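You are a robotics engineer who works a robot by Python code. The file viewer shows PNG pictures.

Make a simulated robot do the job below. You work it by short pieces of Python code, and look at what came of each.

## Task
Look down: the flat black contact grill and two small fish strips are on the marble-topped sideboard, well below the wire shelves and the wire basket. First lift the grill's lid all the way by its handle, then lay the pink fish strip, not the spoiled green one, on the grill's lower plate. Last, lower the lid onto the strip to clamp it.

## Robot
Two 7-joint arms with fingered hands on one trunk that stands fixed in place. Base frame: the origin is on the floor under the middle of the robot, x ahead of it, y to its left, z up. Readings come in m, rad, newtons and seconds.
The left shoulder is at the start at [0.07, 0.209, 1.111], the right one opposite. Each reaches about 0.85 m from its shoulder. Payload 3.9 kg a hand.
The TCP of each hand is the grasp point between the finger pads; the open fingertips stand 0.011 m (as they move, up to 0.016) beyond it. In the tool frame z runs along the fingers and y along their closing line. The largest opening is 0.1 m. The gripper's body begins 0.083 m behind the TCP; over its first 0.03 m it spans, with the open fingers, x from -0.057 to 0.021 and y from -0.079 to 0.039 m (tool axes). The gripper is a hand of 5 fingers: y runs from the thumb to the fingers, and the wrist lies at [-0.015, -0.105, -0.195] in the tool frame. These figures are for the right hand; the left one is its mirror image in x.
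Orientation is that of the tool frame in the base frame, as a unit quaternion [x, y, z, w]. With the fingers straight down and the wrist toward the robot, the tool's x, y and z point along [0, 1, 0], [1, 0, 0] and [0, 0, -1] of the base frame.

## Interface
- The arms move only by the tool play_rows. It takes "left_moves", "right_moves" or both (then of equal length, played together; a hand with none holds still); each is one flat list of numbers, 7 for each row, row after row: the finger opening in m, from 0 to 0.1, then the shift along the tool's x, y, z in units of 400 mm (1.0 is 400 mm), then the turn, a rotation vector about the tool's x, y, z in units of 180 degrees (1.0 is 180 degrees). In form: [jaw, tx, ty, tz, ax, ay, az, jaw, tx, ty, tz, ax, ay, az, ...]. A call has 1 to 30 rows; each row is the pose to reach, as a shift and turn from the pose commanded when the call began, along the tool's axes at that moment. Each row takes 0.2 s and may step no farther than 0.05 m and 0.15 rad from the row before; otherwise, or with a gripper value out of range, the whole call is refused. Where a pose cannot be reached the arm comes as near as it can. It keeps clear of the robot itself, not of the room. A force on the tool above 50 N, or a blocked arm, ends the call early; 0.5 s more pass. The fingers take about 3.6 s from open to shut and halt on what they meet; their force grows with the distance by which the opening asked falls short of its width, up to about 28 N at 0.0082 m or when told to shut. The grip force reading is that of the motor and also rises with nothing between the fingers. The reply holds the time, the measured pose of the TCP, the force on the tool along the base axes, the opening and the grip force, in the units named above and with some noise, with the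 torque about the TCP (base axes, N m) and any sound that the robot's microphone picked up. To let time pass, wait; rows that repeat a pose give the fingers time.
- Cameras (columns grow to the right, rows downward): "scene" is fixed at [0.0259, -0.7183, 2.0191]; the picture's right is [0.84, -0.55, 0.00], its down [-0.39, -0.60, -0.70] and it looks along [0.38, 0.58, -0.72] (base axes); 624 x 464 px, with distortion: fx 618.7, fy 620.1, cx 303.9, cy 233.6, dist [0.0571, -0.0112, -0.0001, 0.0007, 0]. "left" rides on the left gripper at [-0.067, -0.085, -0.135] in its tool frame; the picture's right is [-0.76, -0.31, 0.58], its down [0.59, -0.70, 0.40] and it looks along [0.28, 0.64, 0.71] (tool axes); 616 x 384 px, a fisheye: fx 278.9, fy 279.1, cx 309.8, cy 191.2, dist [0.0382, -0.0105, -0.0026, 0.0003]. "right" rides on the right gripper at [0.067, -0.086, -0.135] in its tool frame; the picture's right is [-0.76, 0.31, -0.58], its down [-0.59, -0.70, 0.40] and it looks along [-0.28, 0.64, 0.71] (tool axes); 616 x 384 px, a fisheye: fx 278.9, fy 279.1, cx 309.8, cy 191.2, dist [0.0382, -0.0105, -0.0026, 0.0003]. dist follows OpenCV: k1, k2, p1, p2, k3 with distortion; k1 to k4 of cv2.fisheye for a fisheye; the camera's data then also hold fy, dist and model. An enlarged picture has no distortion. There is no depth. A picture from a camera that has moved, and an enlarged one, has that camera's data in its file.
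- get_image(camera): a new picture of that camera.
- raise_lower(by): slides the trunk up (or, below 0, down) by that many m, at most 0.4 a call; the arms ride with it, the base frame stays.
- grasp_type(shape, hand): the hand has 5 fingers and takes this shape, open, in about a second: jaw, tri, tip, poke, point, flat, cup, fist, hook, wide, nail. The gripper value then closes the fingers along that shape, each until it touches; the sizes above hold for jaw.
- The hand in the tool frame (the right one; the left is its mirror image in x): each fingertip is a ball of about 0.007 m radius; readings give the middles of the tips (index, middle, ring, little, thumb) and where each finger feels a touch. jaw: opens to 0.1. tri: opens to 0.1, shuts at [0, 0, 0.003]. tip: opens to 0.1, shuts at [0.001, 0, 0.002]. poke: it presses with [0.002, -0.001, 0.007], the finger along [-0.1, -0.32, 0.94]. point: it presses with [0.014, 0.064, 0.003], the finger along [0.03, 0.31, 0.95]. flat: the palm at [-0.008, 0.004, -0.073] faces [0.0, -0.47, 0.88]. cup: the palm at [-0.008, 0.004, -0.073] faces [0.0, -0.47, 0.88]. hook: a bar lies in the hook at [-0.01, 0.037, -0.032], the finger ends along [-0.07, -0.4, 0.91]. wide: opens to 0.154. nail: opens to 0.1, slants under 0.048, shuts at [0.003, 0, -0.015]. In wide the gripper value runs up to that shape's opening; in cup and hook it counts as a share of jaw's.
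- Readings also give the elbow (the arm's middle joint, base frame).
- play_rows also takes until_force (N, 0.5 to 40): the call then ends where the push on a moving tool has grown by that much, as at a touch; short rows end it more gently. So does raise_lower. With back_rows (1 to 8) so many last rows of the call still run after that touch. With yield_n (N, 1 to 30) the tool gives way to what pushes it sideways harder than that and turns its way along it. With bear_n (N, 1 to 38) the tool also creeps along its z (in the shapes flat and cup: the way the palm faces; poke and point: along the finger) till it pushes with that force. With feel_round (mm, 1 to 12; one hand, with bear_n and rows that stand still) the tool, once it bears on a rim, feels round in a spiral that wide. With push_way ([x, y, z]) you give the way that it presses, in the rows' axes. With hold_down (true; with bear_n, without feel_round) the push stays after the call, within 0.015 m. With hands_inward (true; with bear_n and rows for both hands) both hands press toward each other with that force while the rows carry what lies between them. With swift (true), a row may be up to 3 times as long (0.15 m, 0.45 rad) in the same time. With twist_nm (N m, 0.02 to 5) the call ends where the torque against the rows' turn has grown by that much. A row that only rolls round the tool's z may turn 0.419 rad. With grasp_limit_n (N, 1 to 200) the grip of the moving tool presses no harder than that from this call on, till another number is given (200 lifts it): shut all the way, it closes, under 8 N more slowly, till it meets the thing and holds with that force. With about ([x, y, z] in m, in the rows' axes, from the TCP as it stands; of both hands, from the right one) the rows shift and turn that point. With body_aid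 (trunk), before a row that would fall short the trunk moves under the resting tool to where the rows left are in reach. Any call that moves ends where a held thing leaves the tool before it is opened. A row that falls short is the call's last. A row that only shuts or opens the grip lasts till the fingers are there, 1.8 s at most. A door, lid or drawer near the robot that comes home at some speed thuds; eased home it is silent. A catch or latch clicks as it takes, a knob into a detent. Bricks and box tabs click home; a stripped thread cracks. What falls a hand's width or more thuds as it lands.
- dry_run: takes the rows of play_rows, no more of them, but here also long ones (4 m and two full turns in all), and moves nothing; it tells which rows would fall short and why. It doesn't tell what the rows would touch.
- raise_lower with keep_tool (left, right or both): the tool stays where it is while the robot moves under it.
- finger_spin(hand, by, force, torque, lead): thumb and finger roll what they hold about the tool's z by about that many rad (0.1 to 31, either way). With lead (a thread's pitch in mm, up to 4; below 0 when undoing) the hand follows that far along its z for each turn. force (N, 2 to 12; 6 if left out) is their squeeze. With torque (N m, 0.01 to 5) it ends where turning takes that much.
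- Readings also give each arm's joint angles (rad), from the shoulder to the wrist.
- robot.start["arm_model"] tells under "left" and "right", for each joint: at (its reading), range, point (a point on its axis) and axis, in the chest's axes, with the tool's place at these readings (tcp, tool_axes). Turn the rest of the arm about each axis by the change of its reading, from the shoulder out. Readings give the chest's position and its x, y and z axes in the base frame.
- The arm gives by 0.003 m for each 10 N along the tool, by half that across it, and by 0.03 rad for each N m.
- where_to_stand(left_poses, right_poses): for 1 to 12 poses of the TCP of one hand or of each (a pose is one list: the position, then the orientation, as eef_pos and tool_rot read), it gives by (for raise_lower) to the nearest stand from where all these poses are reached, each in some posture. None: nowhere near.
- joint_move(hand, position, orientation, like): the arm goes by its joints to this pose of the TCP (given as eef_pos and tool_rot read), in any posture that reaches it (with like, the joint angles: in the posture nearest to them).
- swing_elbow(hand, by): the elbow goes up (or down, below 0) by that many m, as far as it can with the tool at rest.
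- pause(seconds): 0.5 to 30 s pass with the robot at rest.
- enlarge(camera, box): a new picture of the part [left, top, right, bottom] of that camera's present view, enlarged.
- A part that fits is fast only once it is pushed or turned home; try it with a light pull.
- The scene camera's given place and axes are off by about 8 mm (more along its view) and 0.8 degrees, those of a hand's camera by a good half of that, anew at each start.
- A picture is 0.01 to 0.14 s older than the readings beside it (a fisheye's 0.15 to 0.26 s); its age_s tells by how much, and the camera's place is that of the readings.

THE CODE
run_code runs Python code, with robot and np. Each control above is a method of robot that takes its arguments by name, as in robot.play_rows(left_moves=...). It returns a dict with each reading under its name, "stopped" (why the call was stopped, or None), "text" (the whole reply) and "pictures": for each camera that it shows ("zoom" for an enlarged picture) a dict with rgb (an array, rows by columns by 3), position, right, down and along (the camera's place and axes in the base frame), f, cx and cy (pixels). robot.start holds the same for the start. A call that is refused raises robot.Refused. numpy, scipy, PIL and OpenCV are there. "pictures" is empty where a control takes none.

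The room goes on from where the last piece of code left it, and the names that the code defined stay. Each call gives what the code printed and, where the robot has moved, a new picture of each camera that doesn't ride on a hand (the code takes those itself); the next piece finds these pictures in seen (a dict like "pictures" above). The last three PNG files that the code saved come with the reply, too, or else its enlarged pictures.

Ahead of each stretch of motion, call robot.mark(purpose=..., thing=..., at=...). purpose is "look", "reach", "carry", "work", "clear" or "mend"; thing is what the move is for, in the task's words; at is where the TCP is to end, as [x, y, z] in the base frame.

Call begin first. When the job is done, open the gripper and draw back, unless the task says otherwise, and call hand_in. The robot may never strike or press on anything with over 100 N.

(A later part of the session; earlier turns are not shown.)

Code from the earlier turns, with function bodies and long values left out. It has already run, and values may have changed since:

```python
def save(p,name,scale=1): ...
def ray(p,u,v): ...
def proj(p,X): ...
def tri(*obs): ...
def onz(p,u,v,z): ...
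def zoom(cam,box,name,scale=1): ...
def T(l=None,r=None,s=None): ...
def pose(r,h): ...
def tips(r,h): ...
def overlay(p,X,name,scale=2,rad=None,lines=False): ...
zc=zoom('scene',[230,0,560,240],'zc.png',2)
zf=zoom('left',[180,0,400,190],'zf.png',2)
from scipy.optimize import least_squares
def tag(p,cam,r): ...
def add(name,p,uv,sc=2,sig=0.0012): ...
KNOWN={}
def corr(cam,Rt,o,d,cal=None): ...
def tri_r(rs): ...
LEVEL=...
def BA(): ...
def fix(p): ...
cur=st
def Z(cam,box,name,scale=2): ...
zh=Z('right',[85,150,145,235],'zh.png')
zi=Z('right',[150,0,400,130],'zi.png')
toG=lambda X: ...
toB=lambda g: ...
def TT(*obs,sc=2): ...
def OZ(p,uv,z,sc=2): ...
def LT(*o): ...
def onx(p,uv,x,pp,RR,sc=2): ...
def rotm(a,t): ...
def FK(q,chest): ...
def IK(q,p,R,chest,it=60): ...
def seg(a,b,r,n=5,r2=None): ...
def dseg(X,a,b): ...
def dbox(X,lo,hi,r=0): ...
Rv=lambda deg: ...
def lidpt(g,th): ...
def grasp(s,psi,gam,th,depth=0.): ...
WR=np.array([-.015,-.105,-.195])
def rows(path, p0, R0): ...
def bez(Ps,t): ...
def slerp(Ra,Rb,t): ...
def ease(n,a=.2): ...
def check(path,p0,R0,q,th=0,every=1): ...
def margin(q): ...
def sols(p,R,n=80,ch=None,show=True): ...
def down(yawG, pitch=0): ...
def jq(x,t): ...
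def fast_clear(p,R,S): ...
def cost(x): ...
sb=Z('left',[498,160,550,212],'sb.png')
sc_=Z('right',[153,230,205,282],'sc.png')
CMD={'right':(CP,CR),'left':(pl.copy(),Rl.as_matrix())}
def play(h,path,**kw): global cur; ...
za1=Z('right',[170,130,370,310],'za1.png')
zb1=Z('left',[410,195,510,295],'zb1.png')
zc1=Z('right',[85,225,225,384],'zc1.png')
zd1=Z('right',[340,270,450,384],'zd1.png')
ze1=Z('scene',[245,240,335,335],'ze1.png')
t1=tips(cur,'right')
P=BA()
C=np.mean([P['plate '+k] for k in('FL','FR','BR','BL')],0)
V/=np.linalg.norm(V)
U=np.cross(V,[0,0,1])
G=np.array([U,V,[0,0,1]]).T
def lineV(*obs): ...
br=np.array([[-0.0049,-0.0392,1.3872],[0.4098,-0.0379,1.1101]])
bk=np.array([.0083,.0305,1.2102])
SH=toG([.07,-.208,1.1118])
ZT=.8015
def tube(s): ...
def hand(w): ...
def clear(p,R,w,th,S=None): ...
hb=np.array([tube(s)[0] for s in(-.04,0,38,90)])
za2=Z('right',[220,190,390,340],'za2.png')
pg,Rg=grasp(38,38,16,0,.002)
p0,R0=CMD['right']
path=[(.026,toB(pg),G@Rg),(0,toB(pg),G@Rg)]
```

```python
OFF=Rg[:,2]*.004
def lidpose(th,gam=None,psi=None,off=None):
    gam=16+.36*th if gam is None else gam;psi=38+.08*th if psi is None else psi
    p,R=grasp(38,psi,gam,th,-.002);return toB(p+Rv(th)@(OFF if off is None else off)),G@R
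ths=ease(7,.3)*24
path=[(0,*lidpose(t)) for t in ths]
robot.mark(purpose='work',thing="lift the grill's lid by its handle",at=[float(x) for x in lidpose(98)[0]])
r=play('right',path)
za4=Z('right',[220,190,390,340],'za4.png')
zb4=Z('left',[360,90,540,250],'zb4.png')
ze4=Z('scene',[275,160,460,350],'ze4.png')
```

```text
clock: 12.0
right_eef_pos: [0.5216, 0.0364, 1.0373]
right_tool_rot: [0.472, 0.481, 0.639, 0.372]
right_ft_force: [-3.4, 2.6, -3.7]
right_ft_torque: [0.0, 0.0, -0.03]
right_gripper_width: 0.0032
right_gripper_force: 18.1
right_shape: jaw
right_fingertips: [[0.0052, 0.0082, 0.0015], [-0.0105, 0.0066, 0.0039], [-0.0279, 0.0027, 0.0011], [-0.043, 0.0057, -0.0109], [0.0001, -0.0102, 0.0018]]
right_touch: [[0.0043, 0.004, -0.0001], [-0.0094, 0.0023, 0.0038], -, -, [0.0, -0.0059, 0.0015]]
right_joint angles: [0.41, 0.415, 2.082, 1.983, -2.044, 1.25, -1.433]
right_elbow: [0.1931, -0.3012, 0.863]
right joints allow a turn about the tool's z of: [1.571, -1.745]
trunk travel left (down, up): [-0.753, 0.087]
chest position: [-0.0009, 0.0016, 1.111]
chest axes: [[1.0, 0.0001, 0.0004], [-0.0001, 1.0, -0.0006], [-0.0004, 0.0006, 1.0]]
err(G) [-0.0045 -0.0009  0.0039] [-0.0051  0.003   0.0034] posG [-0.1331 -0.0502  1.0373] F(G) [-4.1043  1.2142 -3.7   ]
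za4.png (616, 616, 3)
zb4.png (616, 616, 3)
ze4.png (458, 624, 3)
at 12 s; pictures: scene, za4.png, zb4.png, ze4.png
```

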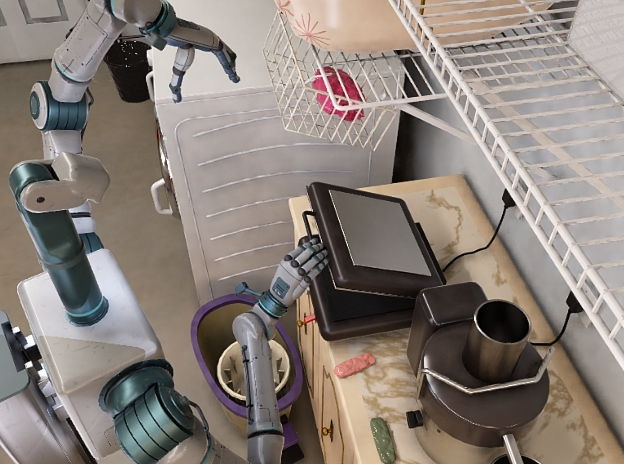

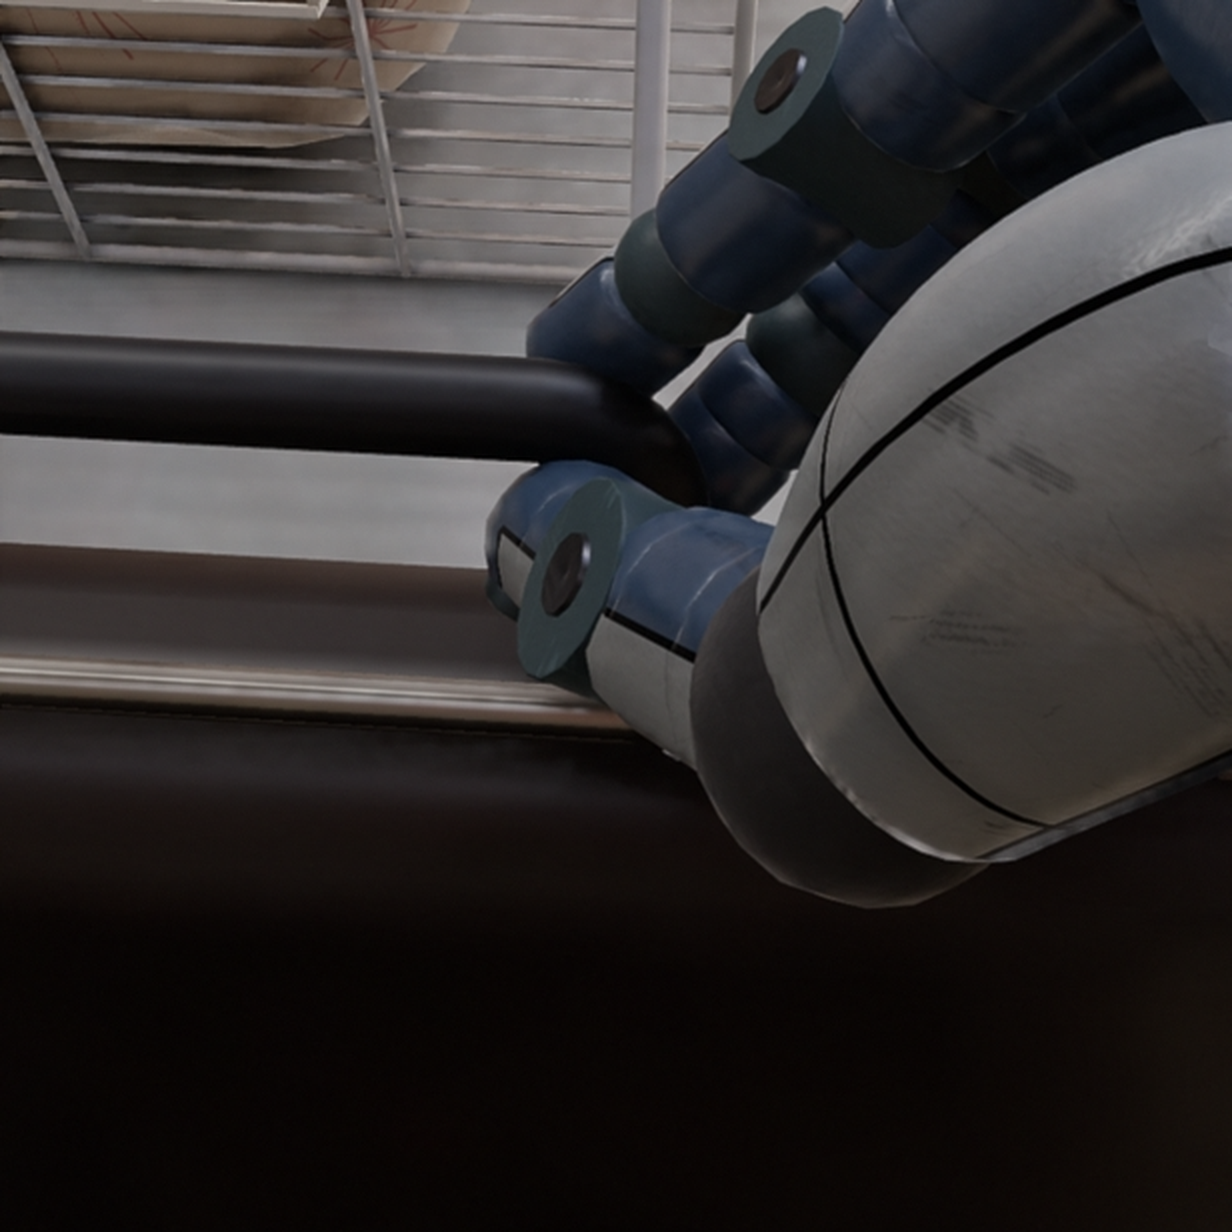

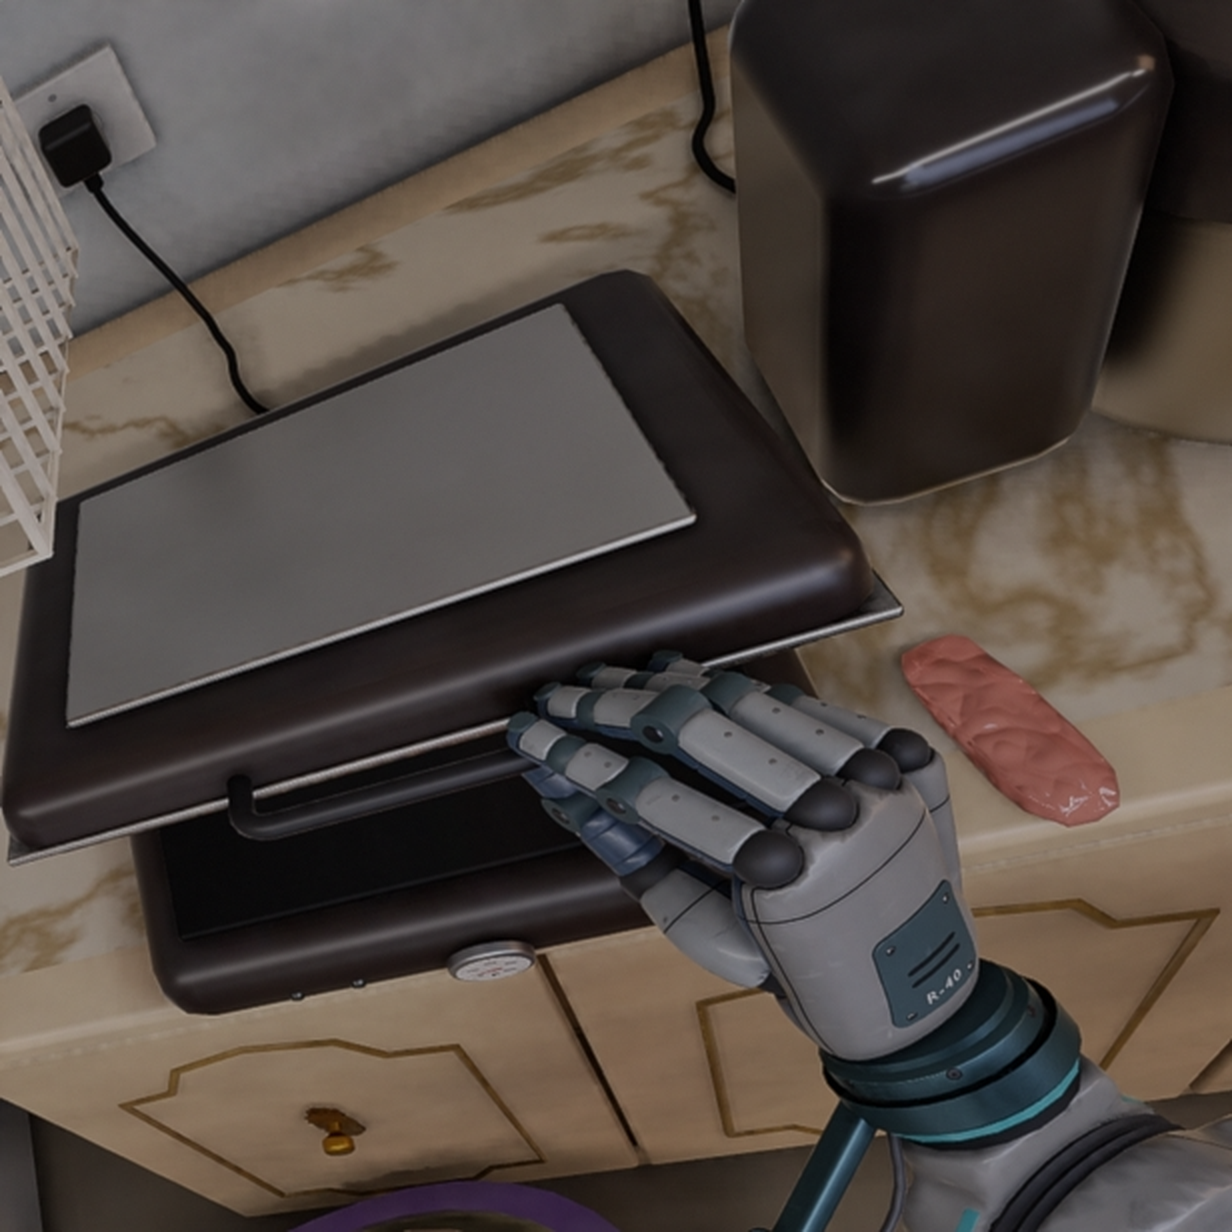

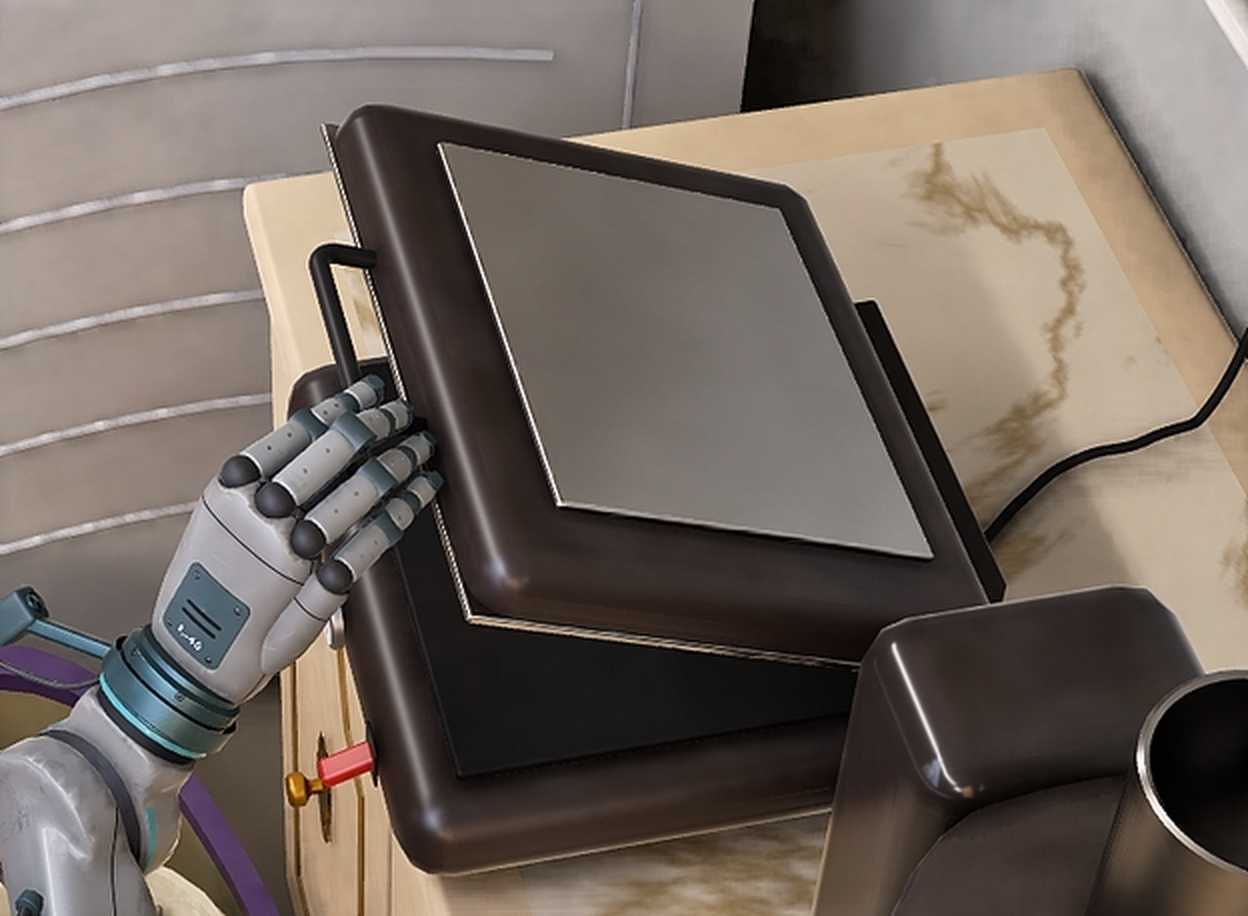

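```python
LP={k:toG(P[k]) for k in ('plate FL','plate FR','plate BR','plate BL','rim FL','rim FR')}
LOBS=[[(ze4,'plate FL',(439,144)),(ze4,'plate FR',(559,504)),(ze4,'plate BR',(933,557)),(ze4,'plate BL',(779,210)),(ze4,'rim FL',(321,126)),(ze4,'rim FR',(471,620)),
 (zb4,'plate FL',(68,724)),(zb4,'plate FR',(695,517)),(zb4,'plate BR',(561,303)),(zb4,'plate BL',(78,503)),(zb4,'rim FL',(9,863)),(zb4,'rim FR',(901,611))]]
def fithinge():
    def f(x):
        H=np.array([x[0],0,x[1]]);r=[]
        for th,ob in zip(x[2:],LOBS):
            for p,k,uv in ob:
                X=toB((LP[k]-H)@Rv(th).T+H);o,d=ray(fix(p),(uv[0]+.5)/2-.5,(uv[1]+.5)/2-.5);r+=list(np.cross(X-o,d)*1000*(1 if p['cam']=='scene' else .4))
        return np.array(r)
    s=least_squares(f,[.147,.887]+[50]*len(LOBS),x_scale=[.01,.01]+[1]*len(LOBS));print(s.x,np.abs(s.fun).max());return s.x
x=fithinge()
for g in ([-0.1648,-0.0504,0.9102],[-0.1331,-0.0502,1.0373]): print(np.hypot(g[0]-x[0],g[2]-x[1]))
```

```text
[ 0.1544  0.8991 23.5505] 0.7741040800743337
0.3194399242722009
0.3190478325726184
at 12 s; pictures: none, as the robot has not moved
```

```python
HG=np.array([.1542,0,.8988]);S6=hand(.005)
for th in (80,85,90,95,98,101):
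    res=[]
    for psi in range(25,75,5):
        for gam in range(25,76,5):
            p,R=lidpose(th,gam,psi);p=toG(p);R=G.T@R;reach=.627-np.linalg.norm(p+R@WR-SH);c=clear(p,R,0,th,S6)
            res.append((min(c['brace'],c['lid']+.002,reach-.002),psi,gam,c['brace'],c['lid'],reach))
    res.sort(reverse=True);print(th,'bar-brace',dseg(np.array([lidpt(tube(-.004)[0],th)]),*br)-.014);print(np.array(res[:4]))
ths=np.linspace(24,100,12)
check([(.005,*lidpose(t)) for t in ths],*CMD['right'],np.array(cur['right_joint angles']),ths);
```

```text
80 bar-brace [0.0639]
[[ 0.0142 25.     30.      0.0296  0.0122  0.0905]
 [ 0.0139 25.     35.      0.0328  0.0119  0.0933]
 [ 0.0138 25.     25.      0.0266  0.0118  0.0859]
 [ 0.0134 25.     40.      0.0364  0.0114  0.094 ]]
85 bar-brace [0.0459]
[[ 0.0142 25.     30.      0.0171  0.0122  0.059 ]
 [ 0.0139 25.     35.      0.0184  0.0119  0.0632]
 [ 0.0138 25.     25.      0.0163  0.0118  0.053 ]
 [ 0.0134 25.     40.      0.0202  0.0114  0.0655]]
90 bar-brace [0.03]
[[ 0.0124 30.     35.      0.0141  0.0104  0.0442]
 [ 0.0118 30.     40.      0.0151  0.0098  0.0482]
 [ 0.0115 25.     55.      0.0119  0.0095  0.0357]
 [ 0.0113 30.     45.      0.0162  0.0093  0.0502]]
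95 bar-brace [0.0161]
[[ 0.009  30.     65.      0.0091  0.007   0.0162]
 [ 0.0085 30.     60.      0.0085  0.0075  0.0201]
 [ 0.008  35.     50.      0.0087  0.006   0.0344]
 [ 0.008  35.     45.      0.008   0.0066  0.0328]]
98 bar-brace [0.0088]
[[ 0.0043 35.     70.      0.0043  0.0037  0.009 ]
 [ 0.0042 40.     65.      0.0042  0.0023  0.0247]
 [ 0.0041 35.     65.      0.0041  0.0043  0.0138]
 [ 0.004  45.     55.      0.004   0.0023  0.0387]]
101 bar-brace [0.0023]
[[-0.     55.     70.     -0.     -0.0019  0.0301]
 [-0.0001 50.     75.     -0.0001 -0.0012  0.0179]
 [-0.0002 55.     65.     -0.0002 -0.0014  0.0346]
 [-0.0002 45.     75.     -0.0002 -0.0001  0.01  ]]
0 [0.522 0.037 1.037] st 0.006 0.000 [ 0.41  0.41  2.08  1.98 -2.05  1.26 -1.43] e0.000 sw0.40 elb [ 0.19 -0.3   0.87] [('lid', 0.0046), ('switch', 0.0963)]
1 [0.54  0.03  1.071] st 0.038 0.087 [ 0.44  0.37  2.16  2.03 -1.86  1.2  -1.52] e0.000 sw0.38 elb [ 0.2  -0.29  0.87] [('lid', 0.0044), ('switch', 0.1174)]
2 [0.561 0.022 1.102] st 0.038 0.087 [ 0.48  0.32  2.24  2.05 -1.66  1.16 -1.63] e0.000 sw0.38 elb [ 0.22 -0.27  0.87] [('lid', 0.0041), ('switch', 0.1412)]
3 [0.585 0.013 1.13 ] st 0.038 0.087 [ 0.54  0.26  2.31  2.04 -1.48  1.16 -1.75] e0.000 sw0.38 elb [ 0.23 -0.26  0.88] [('lid', 0.0039), ('basket', 0.1135)]
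4 [0.613 0.003 1.154] st 0.038 0.086 [ 0.62  0.2   2.39  2.   -1.32  1.18 -1.85] e0.000 sw0.39 elb [ 0.25 -0.24  0.89] [('lid', 0.0036), ('basket', 0.0896)]
5 [ 0.643 -0.009  1.175] st 0.038 0.086 [ 0.71  0.14  2.46  1.92 -1.19  1.21 -1.93] e0.000 sw0.41 elb [ 0.27 -0.23  0.91] [('lid', 0.0034), ('basket', 0.0747)]
6 [ 0.675 -0.021  1.192] st 0.038 0.086 [ 0.81  0.1   2.52  1.82 -1.08  1.24 -1.99] e0.000 sw0.43 elb [ 0.29 -0.22  0.93] [('lid', 0.0031), ('basket', 0.0738)]
7 [ 0.709 -0.034  1.205] st 0.038 0.086 [ 0.95  0.12  2.51  1.69 -0.96  1.3  -1.99] e0.000 sw0.46 elb [ 0.32 -0.23  0.96] [('lid', 0.0029), ('basket', 0.054)]
8 [ 0.744 -0.047  1.213] st 0.038 0.085 [ 1.04  0.08  2.56  1.53 -0.88  1.29 -2.  ] e0.000 sw0.49 elb [ 0.33 -0.21  0.99] [('lid', 0.0026), ('basket', 0.0401)]
9 [ 0.779 -0.061  1.217] st 0.038 0.085 [ 1.17  0.08  2.56  1.34 -0.78  1.29 -1.98] e0.000 sw0.53 elb [ 0.34 -0.21  1.02] [('lid', 0.0024), ('brace', 0.034)]
10 [ 0.815 -0.075  1.216] st 0.038 0.085 [ 1.29  0.05  2.56  1.12 -0.69  1.24 -1.94] e0.000 sw0.56 elb [ 0.35 -0.2   1.06] [('lid', 0.0021), ('brace', 0.0148)]
11 [ 0.85  -0.088  1.21 ] st 0.038 0.085 [ 1.44 -0.01  2.56  0.81 -0.6   1.14 -1.89] e0.000 sw0.60 elb [ 0.36 -0.19  1.1 ] [('brace', 0.0004), ('lid', 0.0018)]
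at 12 s; pictures: none, as the robot has not moved
```

```python
def lidpose(th,gam=None,psi=None,off=None):
    gam=16+.42*th if gam is None else gam;psi=39 if psi is None else psi
    p,R=grasp(38,psi,gam,th,-.002);return toB(p+Rv(th)@(OFF if off is None else off)),G@R
ths=23.6+ease(12,.2)*(72-23.6)
path=[(0,*lidpose(t)) for t in ths]
d=robot.dry_run(right_moves=rows(path+[(0,*lidpose(t)) for t in(78,84,90,95,100)],*CMD['right']))['text'];print(d)
assert 'every row' in d
r=play('right',path)
za5=Z('right',[220,190,390,340],'za5.png')
zb5=Z('left',[330,40,540,250],'zb5.png')
ze5=Z('scene',[290,90,490,350],'ze5.png')
```

```text
every row is in reach
right fingertips at the last pose, as now bent (base frame): [[0.857, -0.091, 1.218], [0.852, -0.102, 1.207], [0.842, -0.111, 1.196], [0.826, -0.124, 1.195], [0.848, -0.081, 1.206]]
clock: 14.8
right_eef_pos: [0.7083, -0.0329, 1.2053]
right_tool_rot: [0.703, 0.393, 0.548, 0.228]
right_ft_force: [1.0, 2.6, -11.8]
right_ft_torque: [0.03, 0.06, 0.04]
right_gripper_width: 0.0021
right_gripper_force: 17.3
right_shape: jaw
right_fingertips: [[0.0046, 0.0074, 0.0021], [-0.0107, 0.0054, 0.0025], [-0.0279, 0.0027, 0.0011], [-0.043, 0.0057, -0.0109], [0.0011, -0.0115, 0.0031]]
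right_touch: [[0.0031, 0.0031, -0.0006], [-0.0094, 0.0021, 0.0004], -, -, [0.0006, -0.0062, 0.0007]]
right_joint angles: [1.197, 0.29, 2.19, 1.648, -0.967, 1.599, -1.868]
right_elbow: [0.3412, -0.2666, 1.0219]
right joints allow a turn about the tool's z of: [5.061, -3.84]
trunk travel left (down, up): [-0.753, 0.087]
chest position: [0.0019, -0.0, 1.111]
chest axes: [[1.0, 0.0, -0.0017], [0.0, 1.0, -0.0005], [0.0017, 0.0005, 1.0]]
err(G) [0.0014 0.0007 0.001 ] [-0.0029  0.0117  0.0035] posG [ 0.0661 -0.0483  1.2053] F(G) [  0.0055   2.7857 -11.8   ]
za5.png (616, 616, 3)
zb5.png (616, 616, 3)
ze5.png (458, 624, 3)
at 15 s; pictures: scene, za5.png, zb5.png, ze5.png
```

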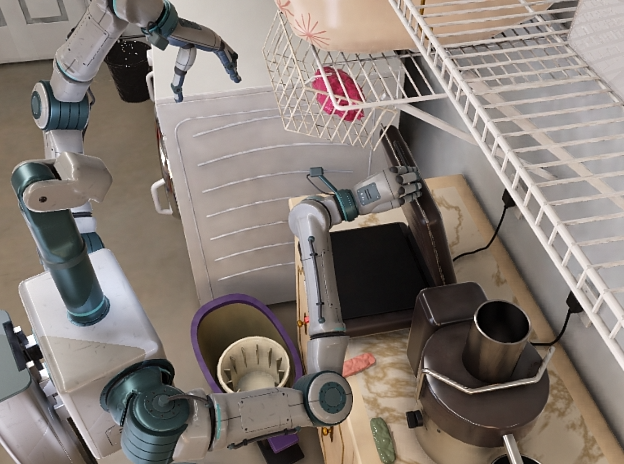

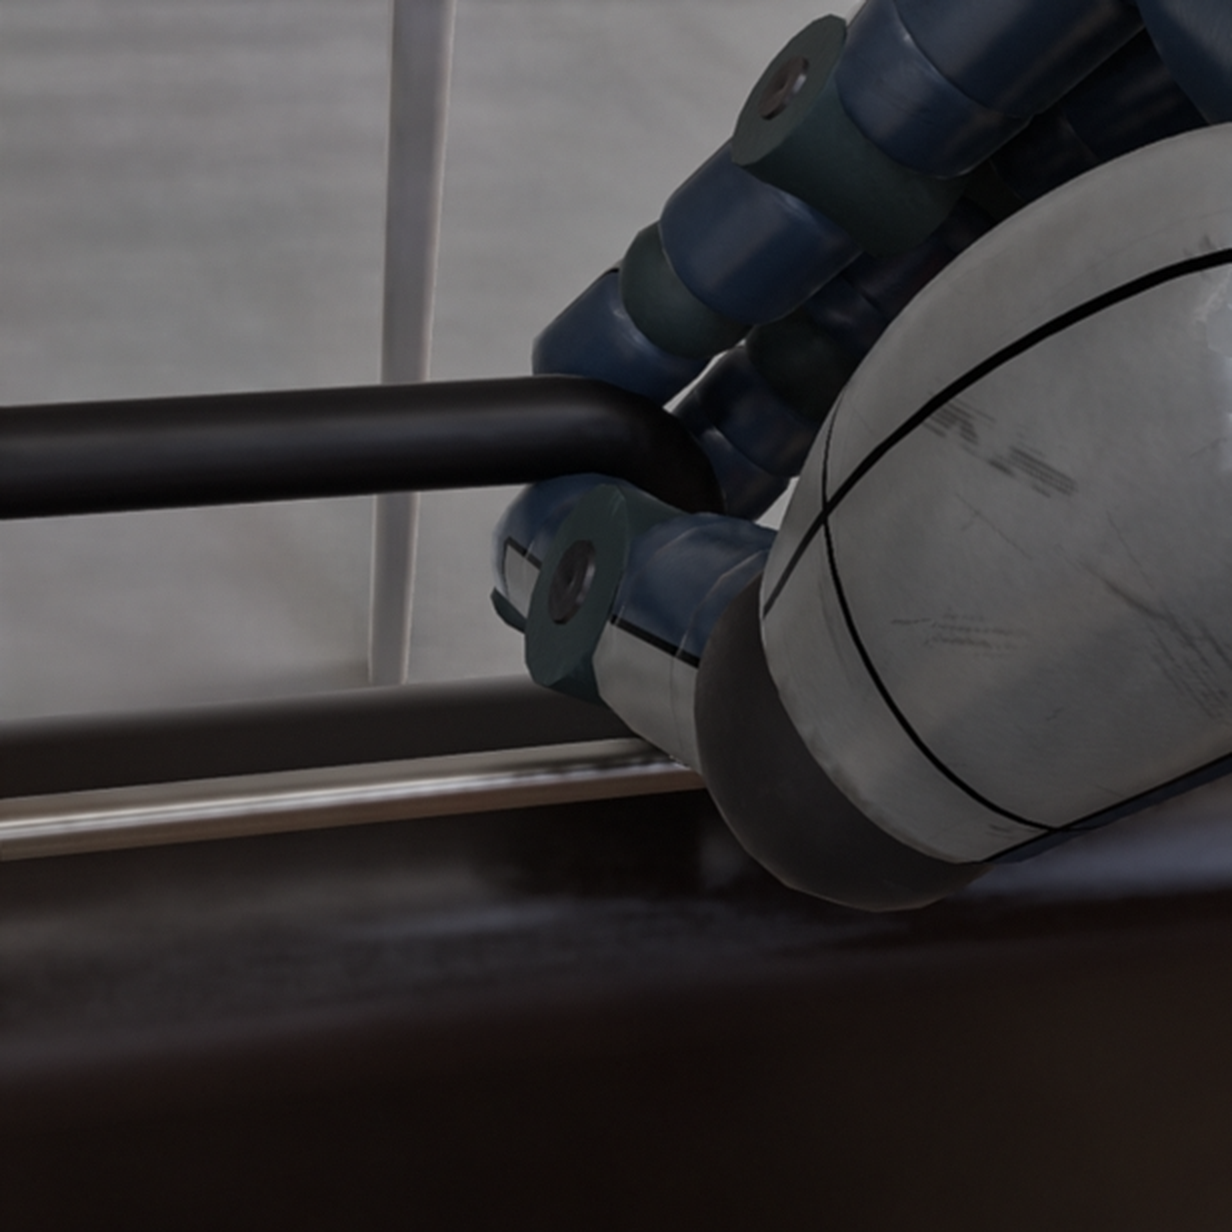

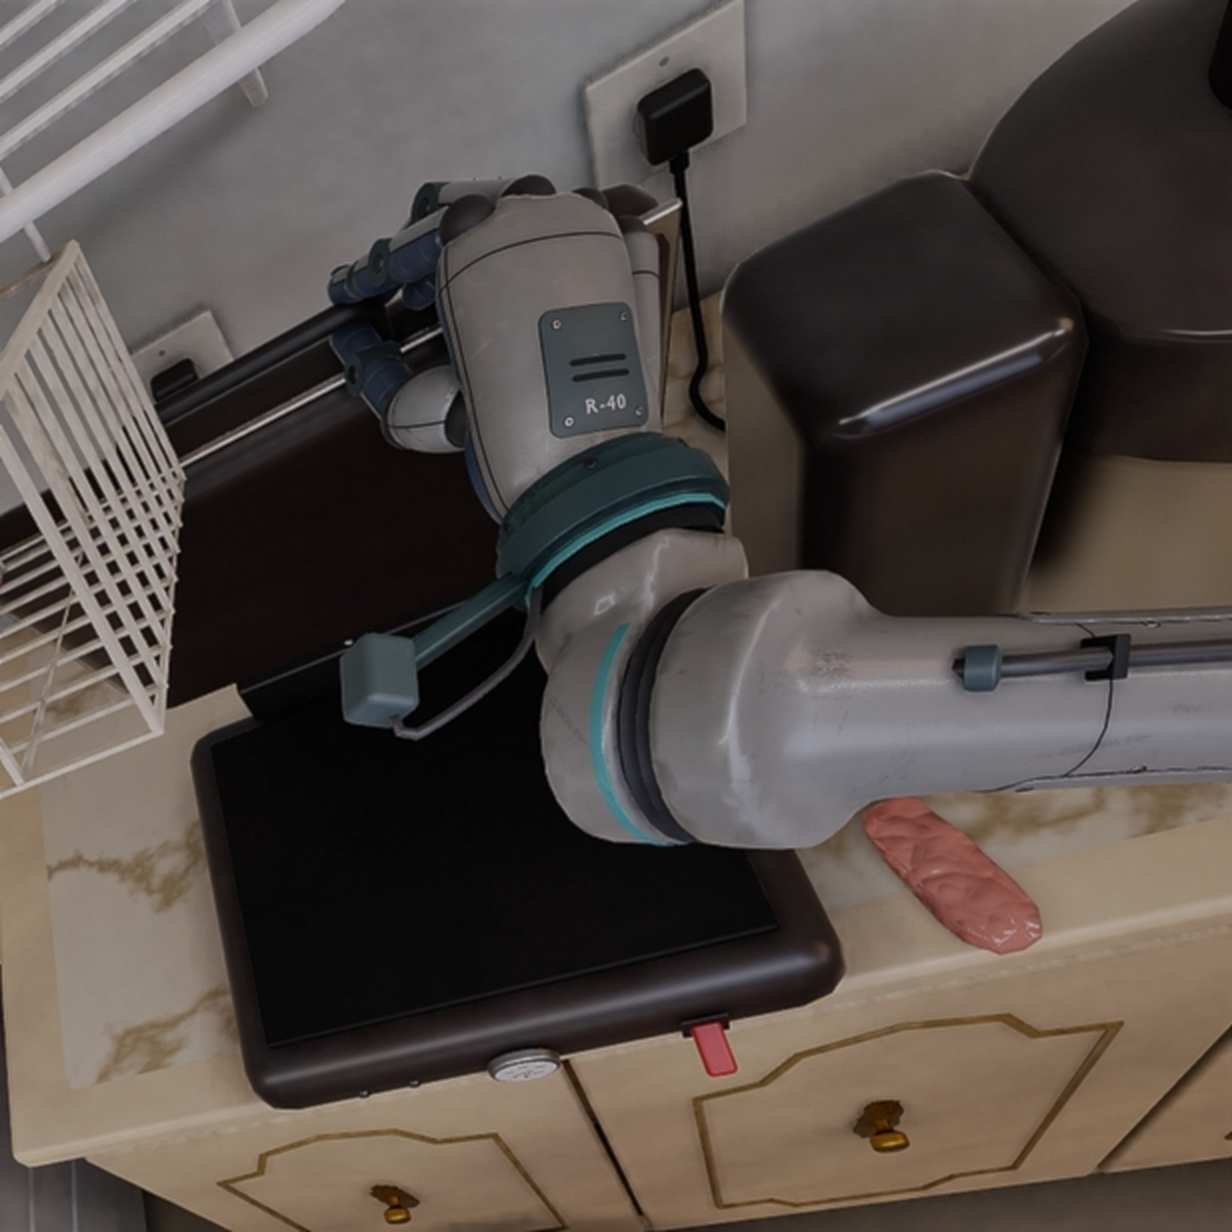

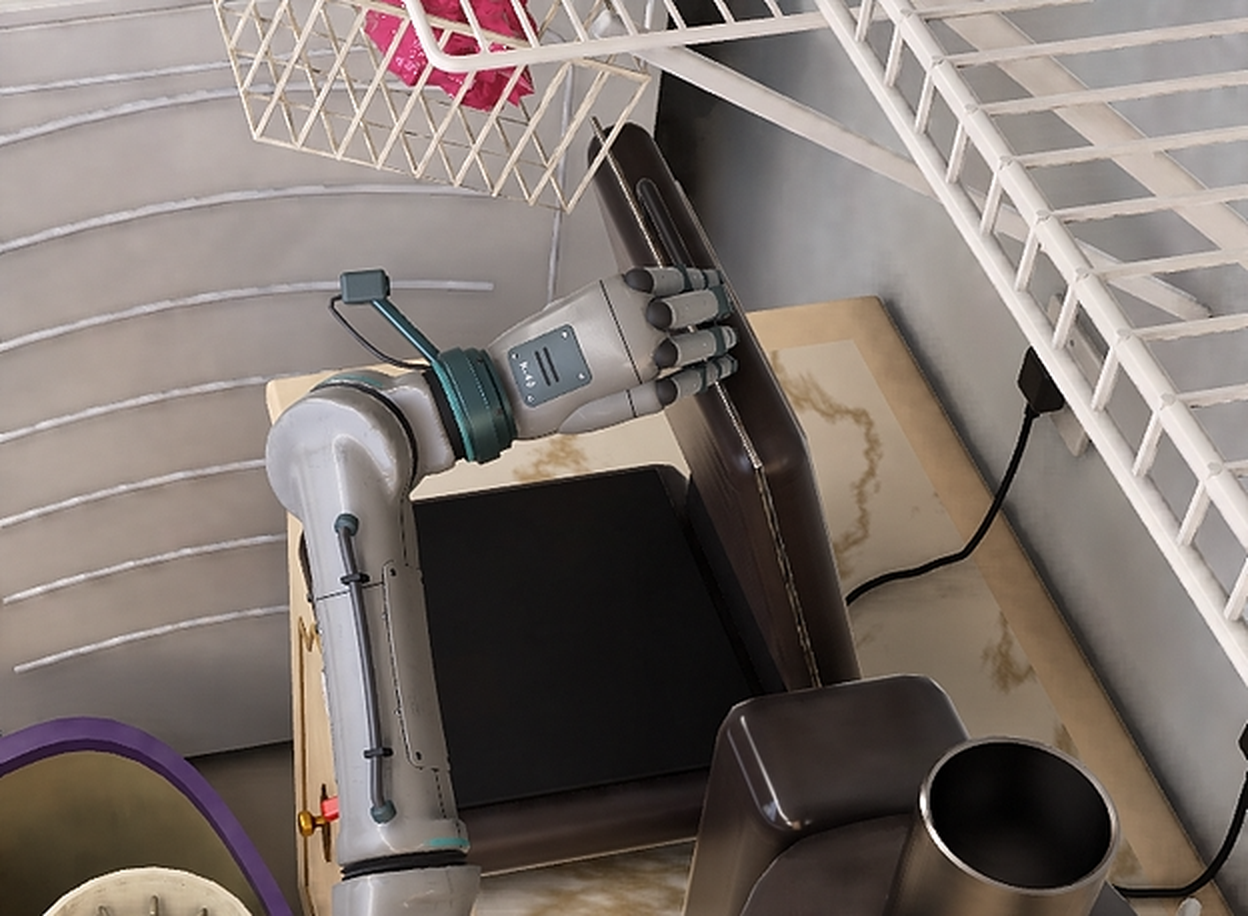

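```python
LOBS.append([(ze5,'rim FL',(593,118)),(ze5,'rim FR',(759,467)),(zb5,'rim FR',(679,202))]);fithinge()
OFF0=OFF.copy();OFF=OFF0+[.0025,.001,0]
ths=np.linspace(72,93,8)[1:]
path=[(0,*lidpose(t)) for t in ths]
r=play('right',path,until_force=6)
def lidstate():
    p=toG(pose(cur,'right')[0])-HG;a=np.arctan2(p[2],-p[0]);F=G.T@np.array(cur['right_ft_force'])
    print('lid angle',np.degrees(a)-1.85,'radius',np.hypot(p[0],p[2]),'F radial',F@[-np.cos(a),0,np.sin(a)],'tangent',F@[np.sin(a),0,np.cos(a)]);return np.degrees(a)-1.85
lidstate()
za6=Z('right',[190,130,410,340],'za6.png')
zb6=Z('left',[350,20,480,150],'zb6.png')
ze6=Z('scene',[370,100,520,260],'ze6.png')
```

```text
[ 0.1525  0.8985 23.6606 71.8874] 1.1535516523593417
clock: 19.9
right_eef_pos: [0.8161, -0.0727, 1.2144]
right_tool_rot: [0.785, 0.352, 0.478, 0.178]
right_ft_force: [-0.8, 3.1, -6.5]
right_ft_torque: [0.02, 0.05, 0.03]
right_gripper_width: 0.0019
right_gripper_force: 17.8
right_shape: jaw
right_fingertips: [[0.0046, 0.0074, 0.0021], [-0.0109, 0.0047, 0.003], [-0.0279, 0.0027, 0.0011], [-0.043, 0.0057, -0.0109], [-0.0009, -0.0105, 0.002]]
right_touch: [[0.0038, 0.0036, -0.0019], [-0.0087, 0.0016, 0.0014], -, -, [-0.0005, -0.0063, -0.0003]]
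right_joint angles: [1.484, 0.124, 2.169, 1.019, -0.618, 1.422, -1.782]
right_elbow: [0.3596, -0.2218, 1.1023]
right joints allow a turn about the tool's z of: [0.698, -1.396]
trunk travel left (down, up): [-0.753, 0.087]
chest position: [0.0006, 0.0004, 1.1103]
chest axes: [[1.0, 0.0, -0.0009], [0.0, 1.0, -0.0006], [0.0009, 0.0006, 1.0]]
err(G) [0.0012 0.0009 0.001 ] [ 0.002  -0.0028 -0.0016] posG [ 0.181  -0.0469  1.2144] F(G) [-1.8544  2.6098 -6.5   ]
lid angle 93.00104828768792 radius 0.3167345717178565 F radial -6.63353470722874 tangent -1.2980778202362262
za6.png (616, 616, 3)
zb6.png (616, 616, 3)
ze6.png (458, 624, 3)
at 20 s; pictures: scene, za6.png, zb6.png, ze6.png
```

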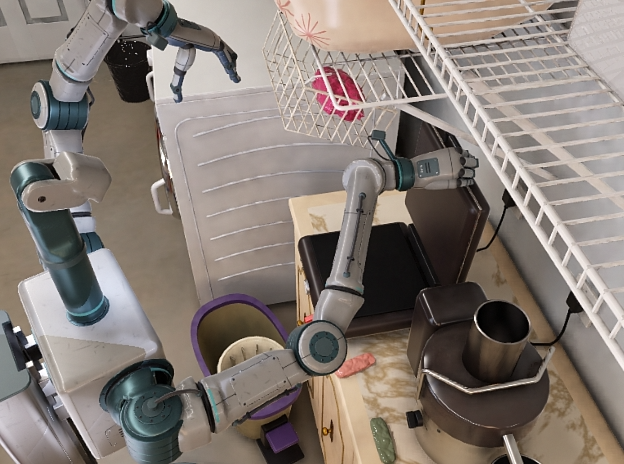

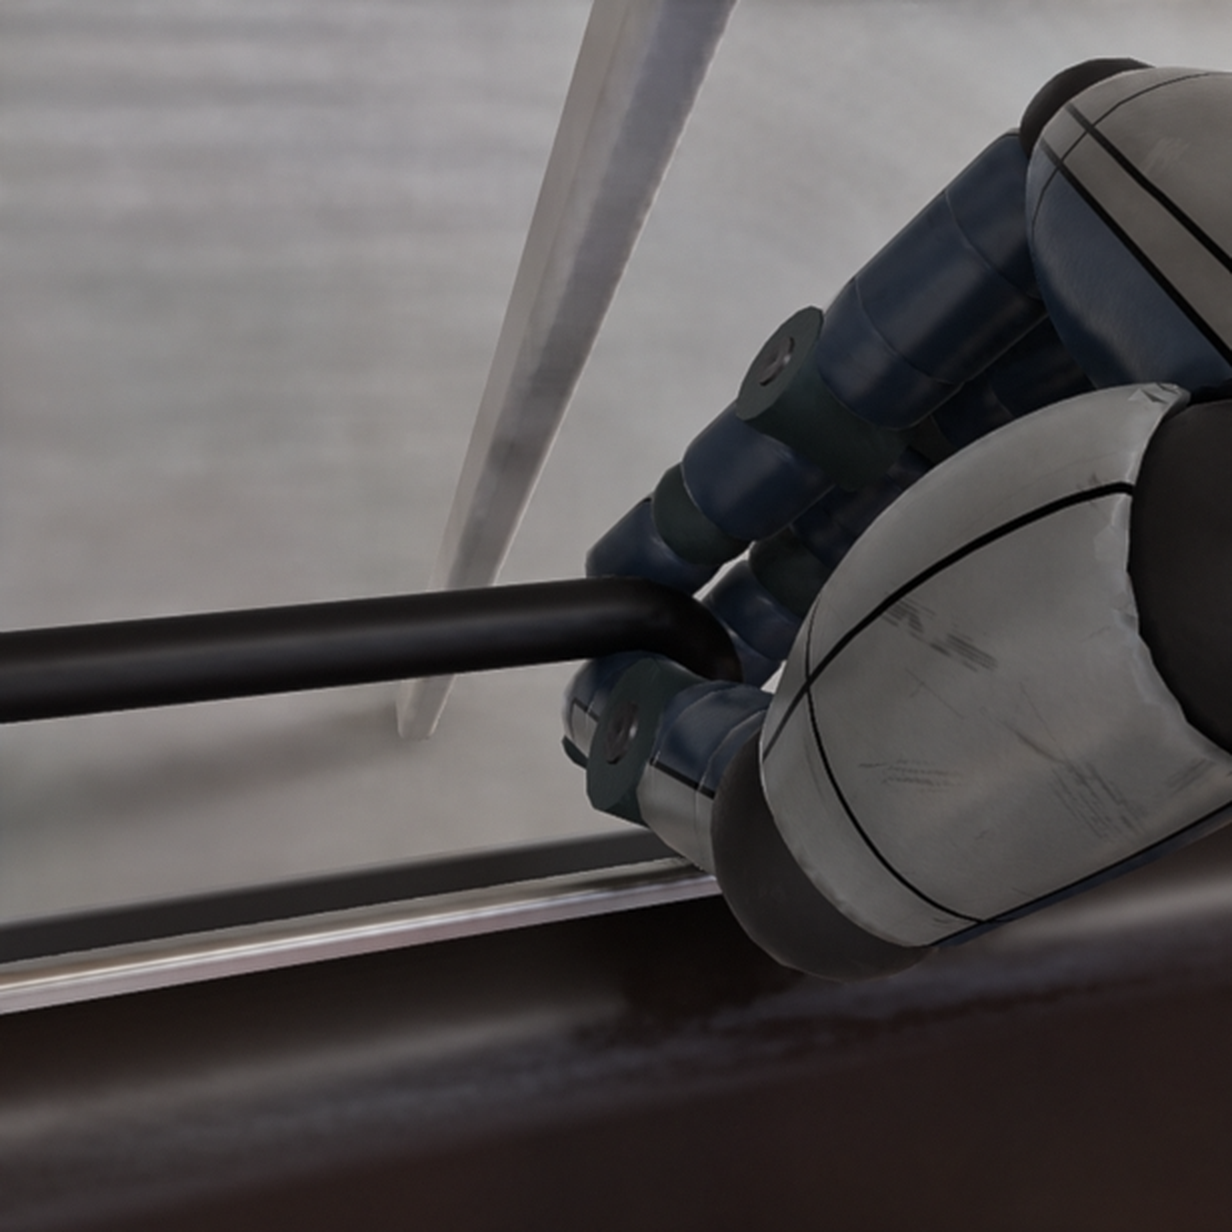

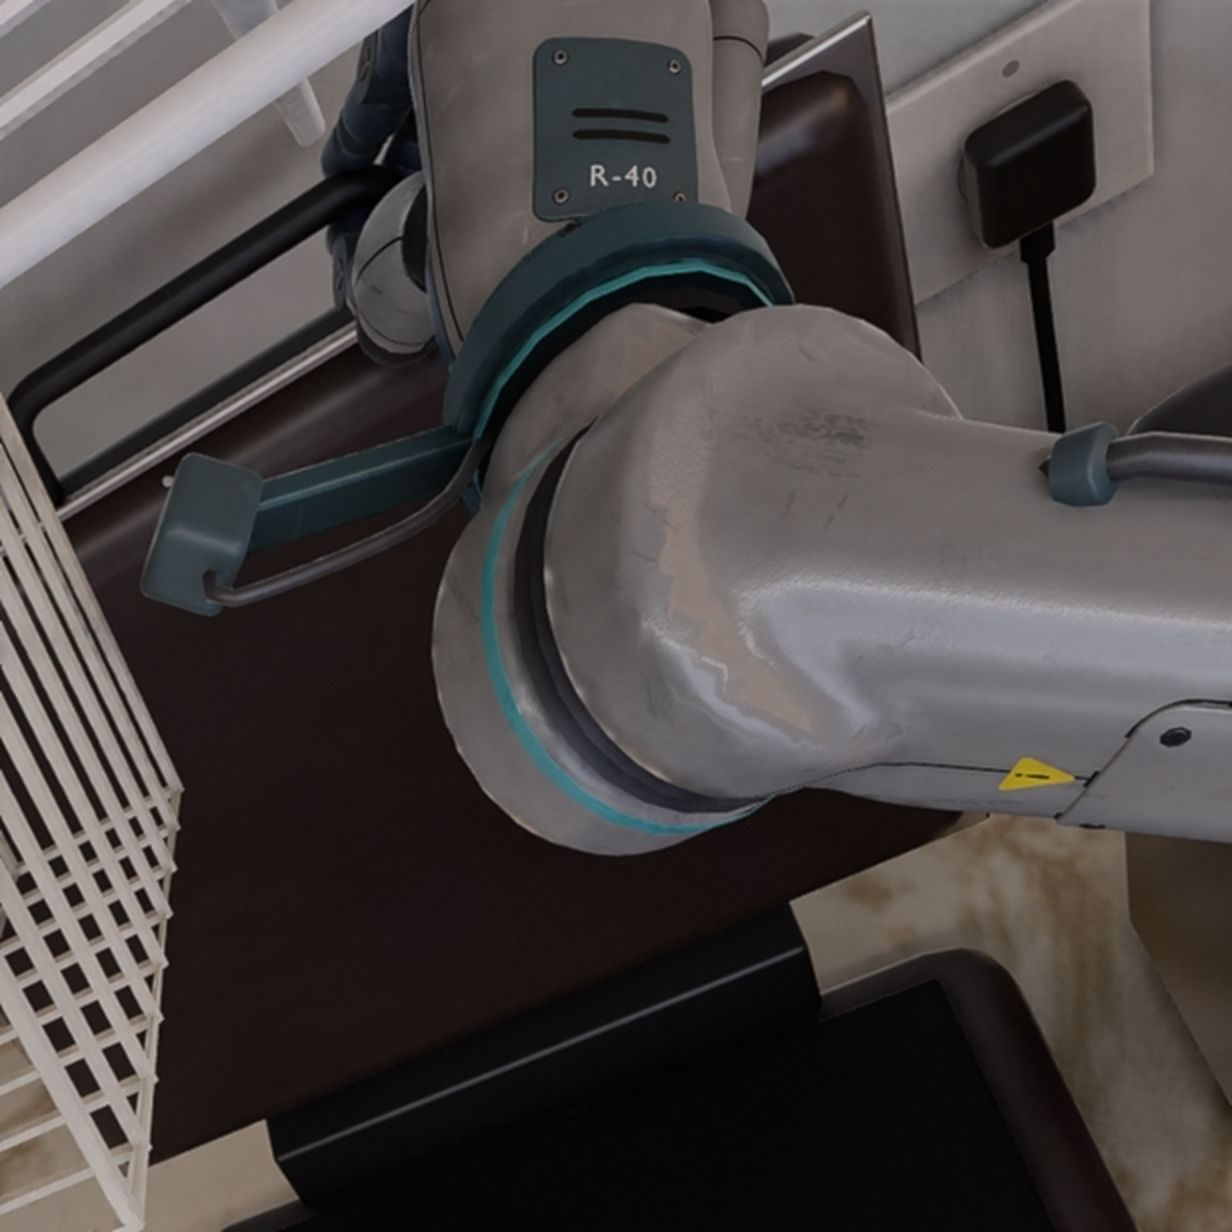

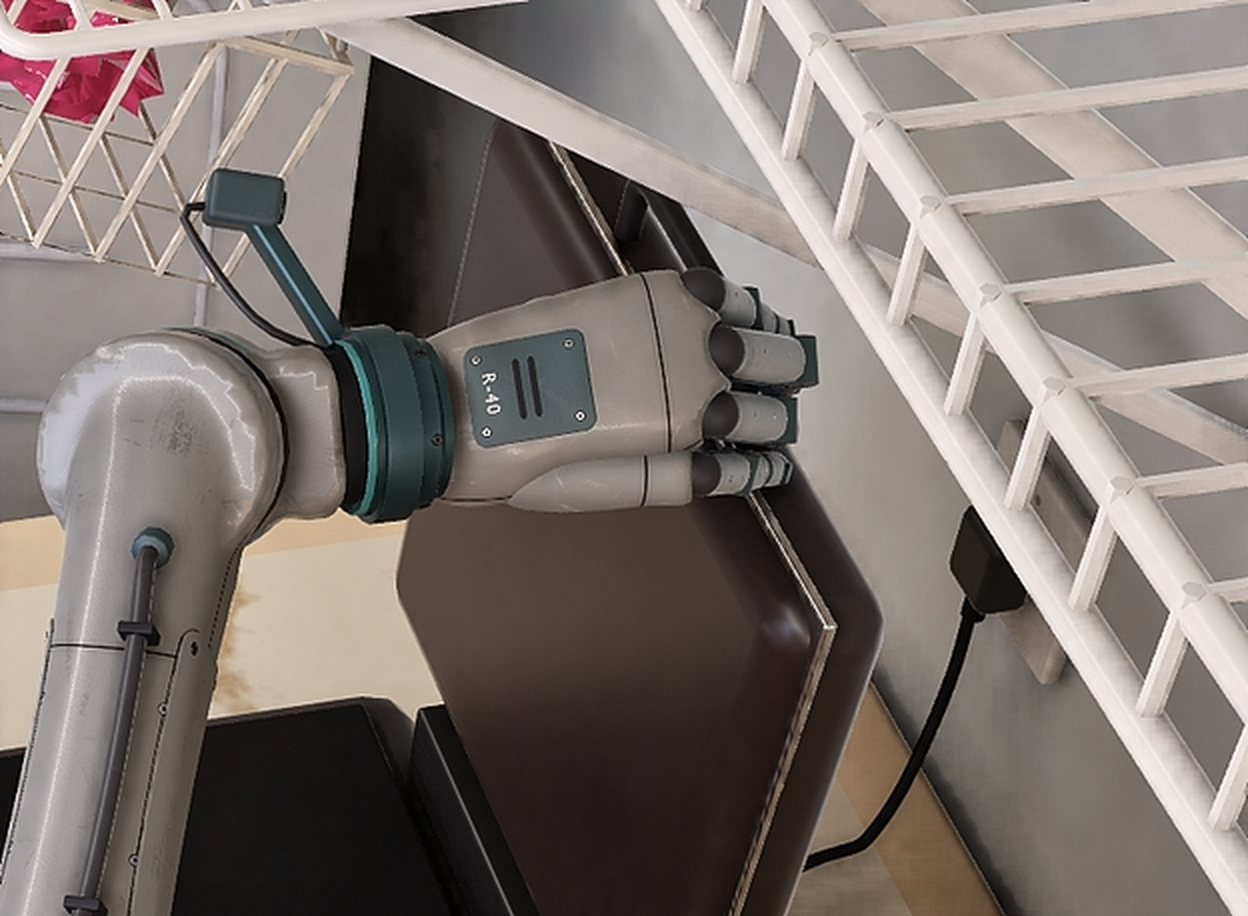

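```python
ed=[(za6,(595,0),1),(za6,(740,0),-1),(za6,(483,400),1),(za6,(565,400),-1),(za6,(398,700),1),(za6,(444,700),-1),(za5,(392,0),1),(za5,(455,0),-1),(za5,(370,660),1),(za5,(409,660),-1),(ze6,(500,66),-1),(ze6,(500,118),1),(ze6,(750,188),-1),(ze6,(750,238),1)]
def fb(x):
    a=np.array([br[0][0],x[0],x[1]]);b=np.array([br[1][0],x[2],x[3]]);r=[]
    for p,uv,s in ed:
        o,d=ray(fix(p),(uv[0]+.5)/2-.5,(uv[1]+.5)/2-.5);o=toG(o);d=G.T@d;n=np.cross(d,b-a);n/=np.linalg.norm(n);r.append((o-a)@n*s-x[4])
    return np.array(r)*1000
s=least_squares(fb,[br[0][1],br[0][2],br[1][1],br[1][2],.008],x_scale=.01);print(s.x,s.fun.round(1))
br2=np.array([[br[0][0],s.x[0],s.x[1]],[br[1][0],s.x[2],s.x[3]]]);br=br2
p,R=pose(cur,'right');print(clear(toG(p),G.T@R.as_matrix(),.001,93))
LOBS.append([(ze6,'rim FR',(830,627)),(zb6,'rim FR',(865,14))]);fithinge()
S1=hand(.001)
OFF=OFF0+[.0035,.002,0]
for th in (95,97,99,100,101,102):
    print(th,'bar',dseg(np.array([lidpt(tube(-.004)[0]+[.002,0,0],th)]),*br)-.014,[(g,ps,clear(toG(lidpose(th,g,ps)[0]),G.T@lidpose(th,g,ps)[1],0,th,S1)['brace']) for g,ps in((55,39),(58,39),(58,45),(62,42))])
```

```text
[-0.0373  1.3852 -0.0369  1.1148  0.0063] [ 0.   0.3 -0.  -0.7  0.1 -0.3 -1.3 -1.2 -1.  -0.7  1.3  1.   0.8  1.6]
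{'brace': 0.0169, 'lid': 0.001, 'basket': 0.0055, 'base': 0.3199, 'switch': 0.3533, 'dial': 0.3455, 'table': 0.3844, 'juicer': 0.1947, 'shelf': 0.0922}
[ 0.1526  0.8985 23.6553 71.8745 92.7231] 1.1581258092700608
95 bar [0.0191] [(55, 39, 0.0141), (58, 39, 0.0147), (58, 45, 0.0156), (62, 42, 0.0156)]
97 bar [0.0143] [(55, 39, 0.01), (58, 39, 0.0103), (58, 45, 0.0111), (62, 42, 0.0111)]
99 bar [0.0098] [(55, 39, 0.0061), (58, 39, 0.0064), (58, 45, 0.0071), (62, 42, 0.0071)]
100 bar [0.0077] [(55, 39, 0.0044), (58, 39, 0.0047), (58, 45, 0.0052), (62, 42, 0.0052)]
101 bar [0.0058] [(55, 39, 0.0029), (58, 39, 0.0031), (58, 45, 0.0035), (62, 42, 0.0035)]
102 bar [0.0039] [(55, 39, 0.0015), (58, 39, 0.0017), (58, 45, 0.0019), (62, 42, 0.0019)]
at 20 s; pictures: none, as the robot has not moved
```

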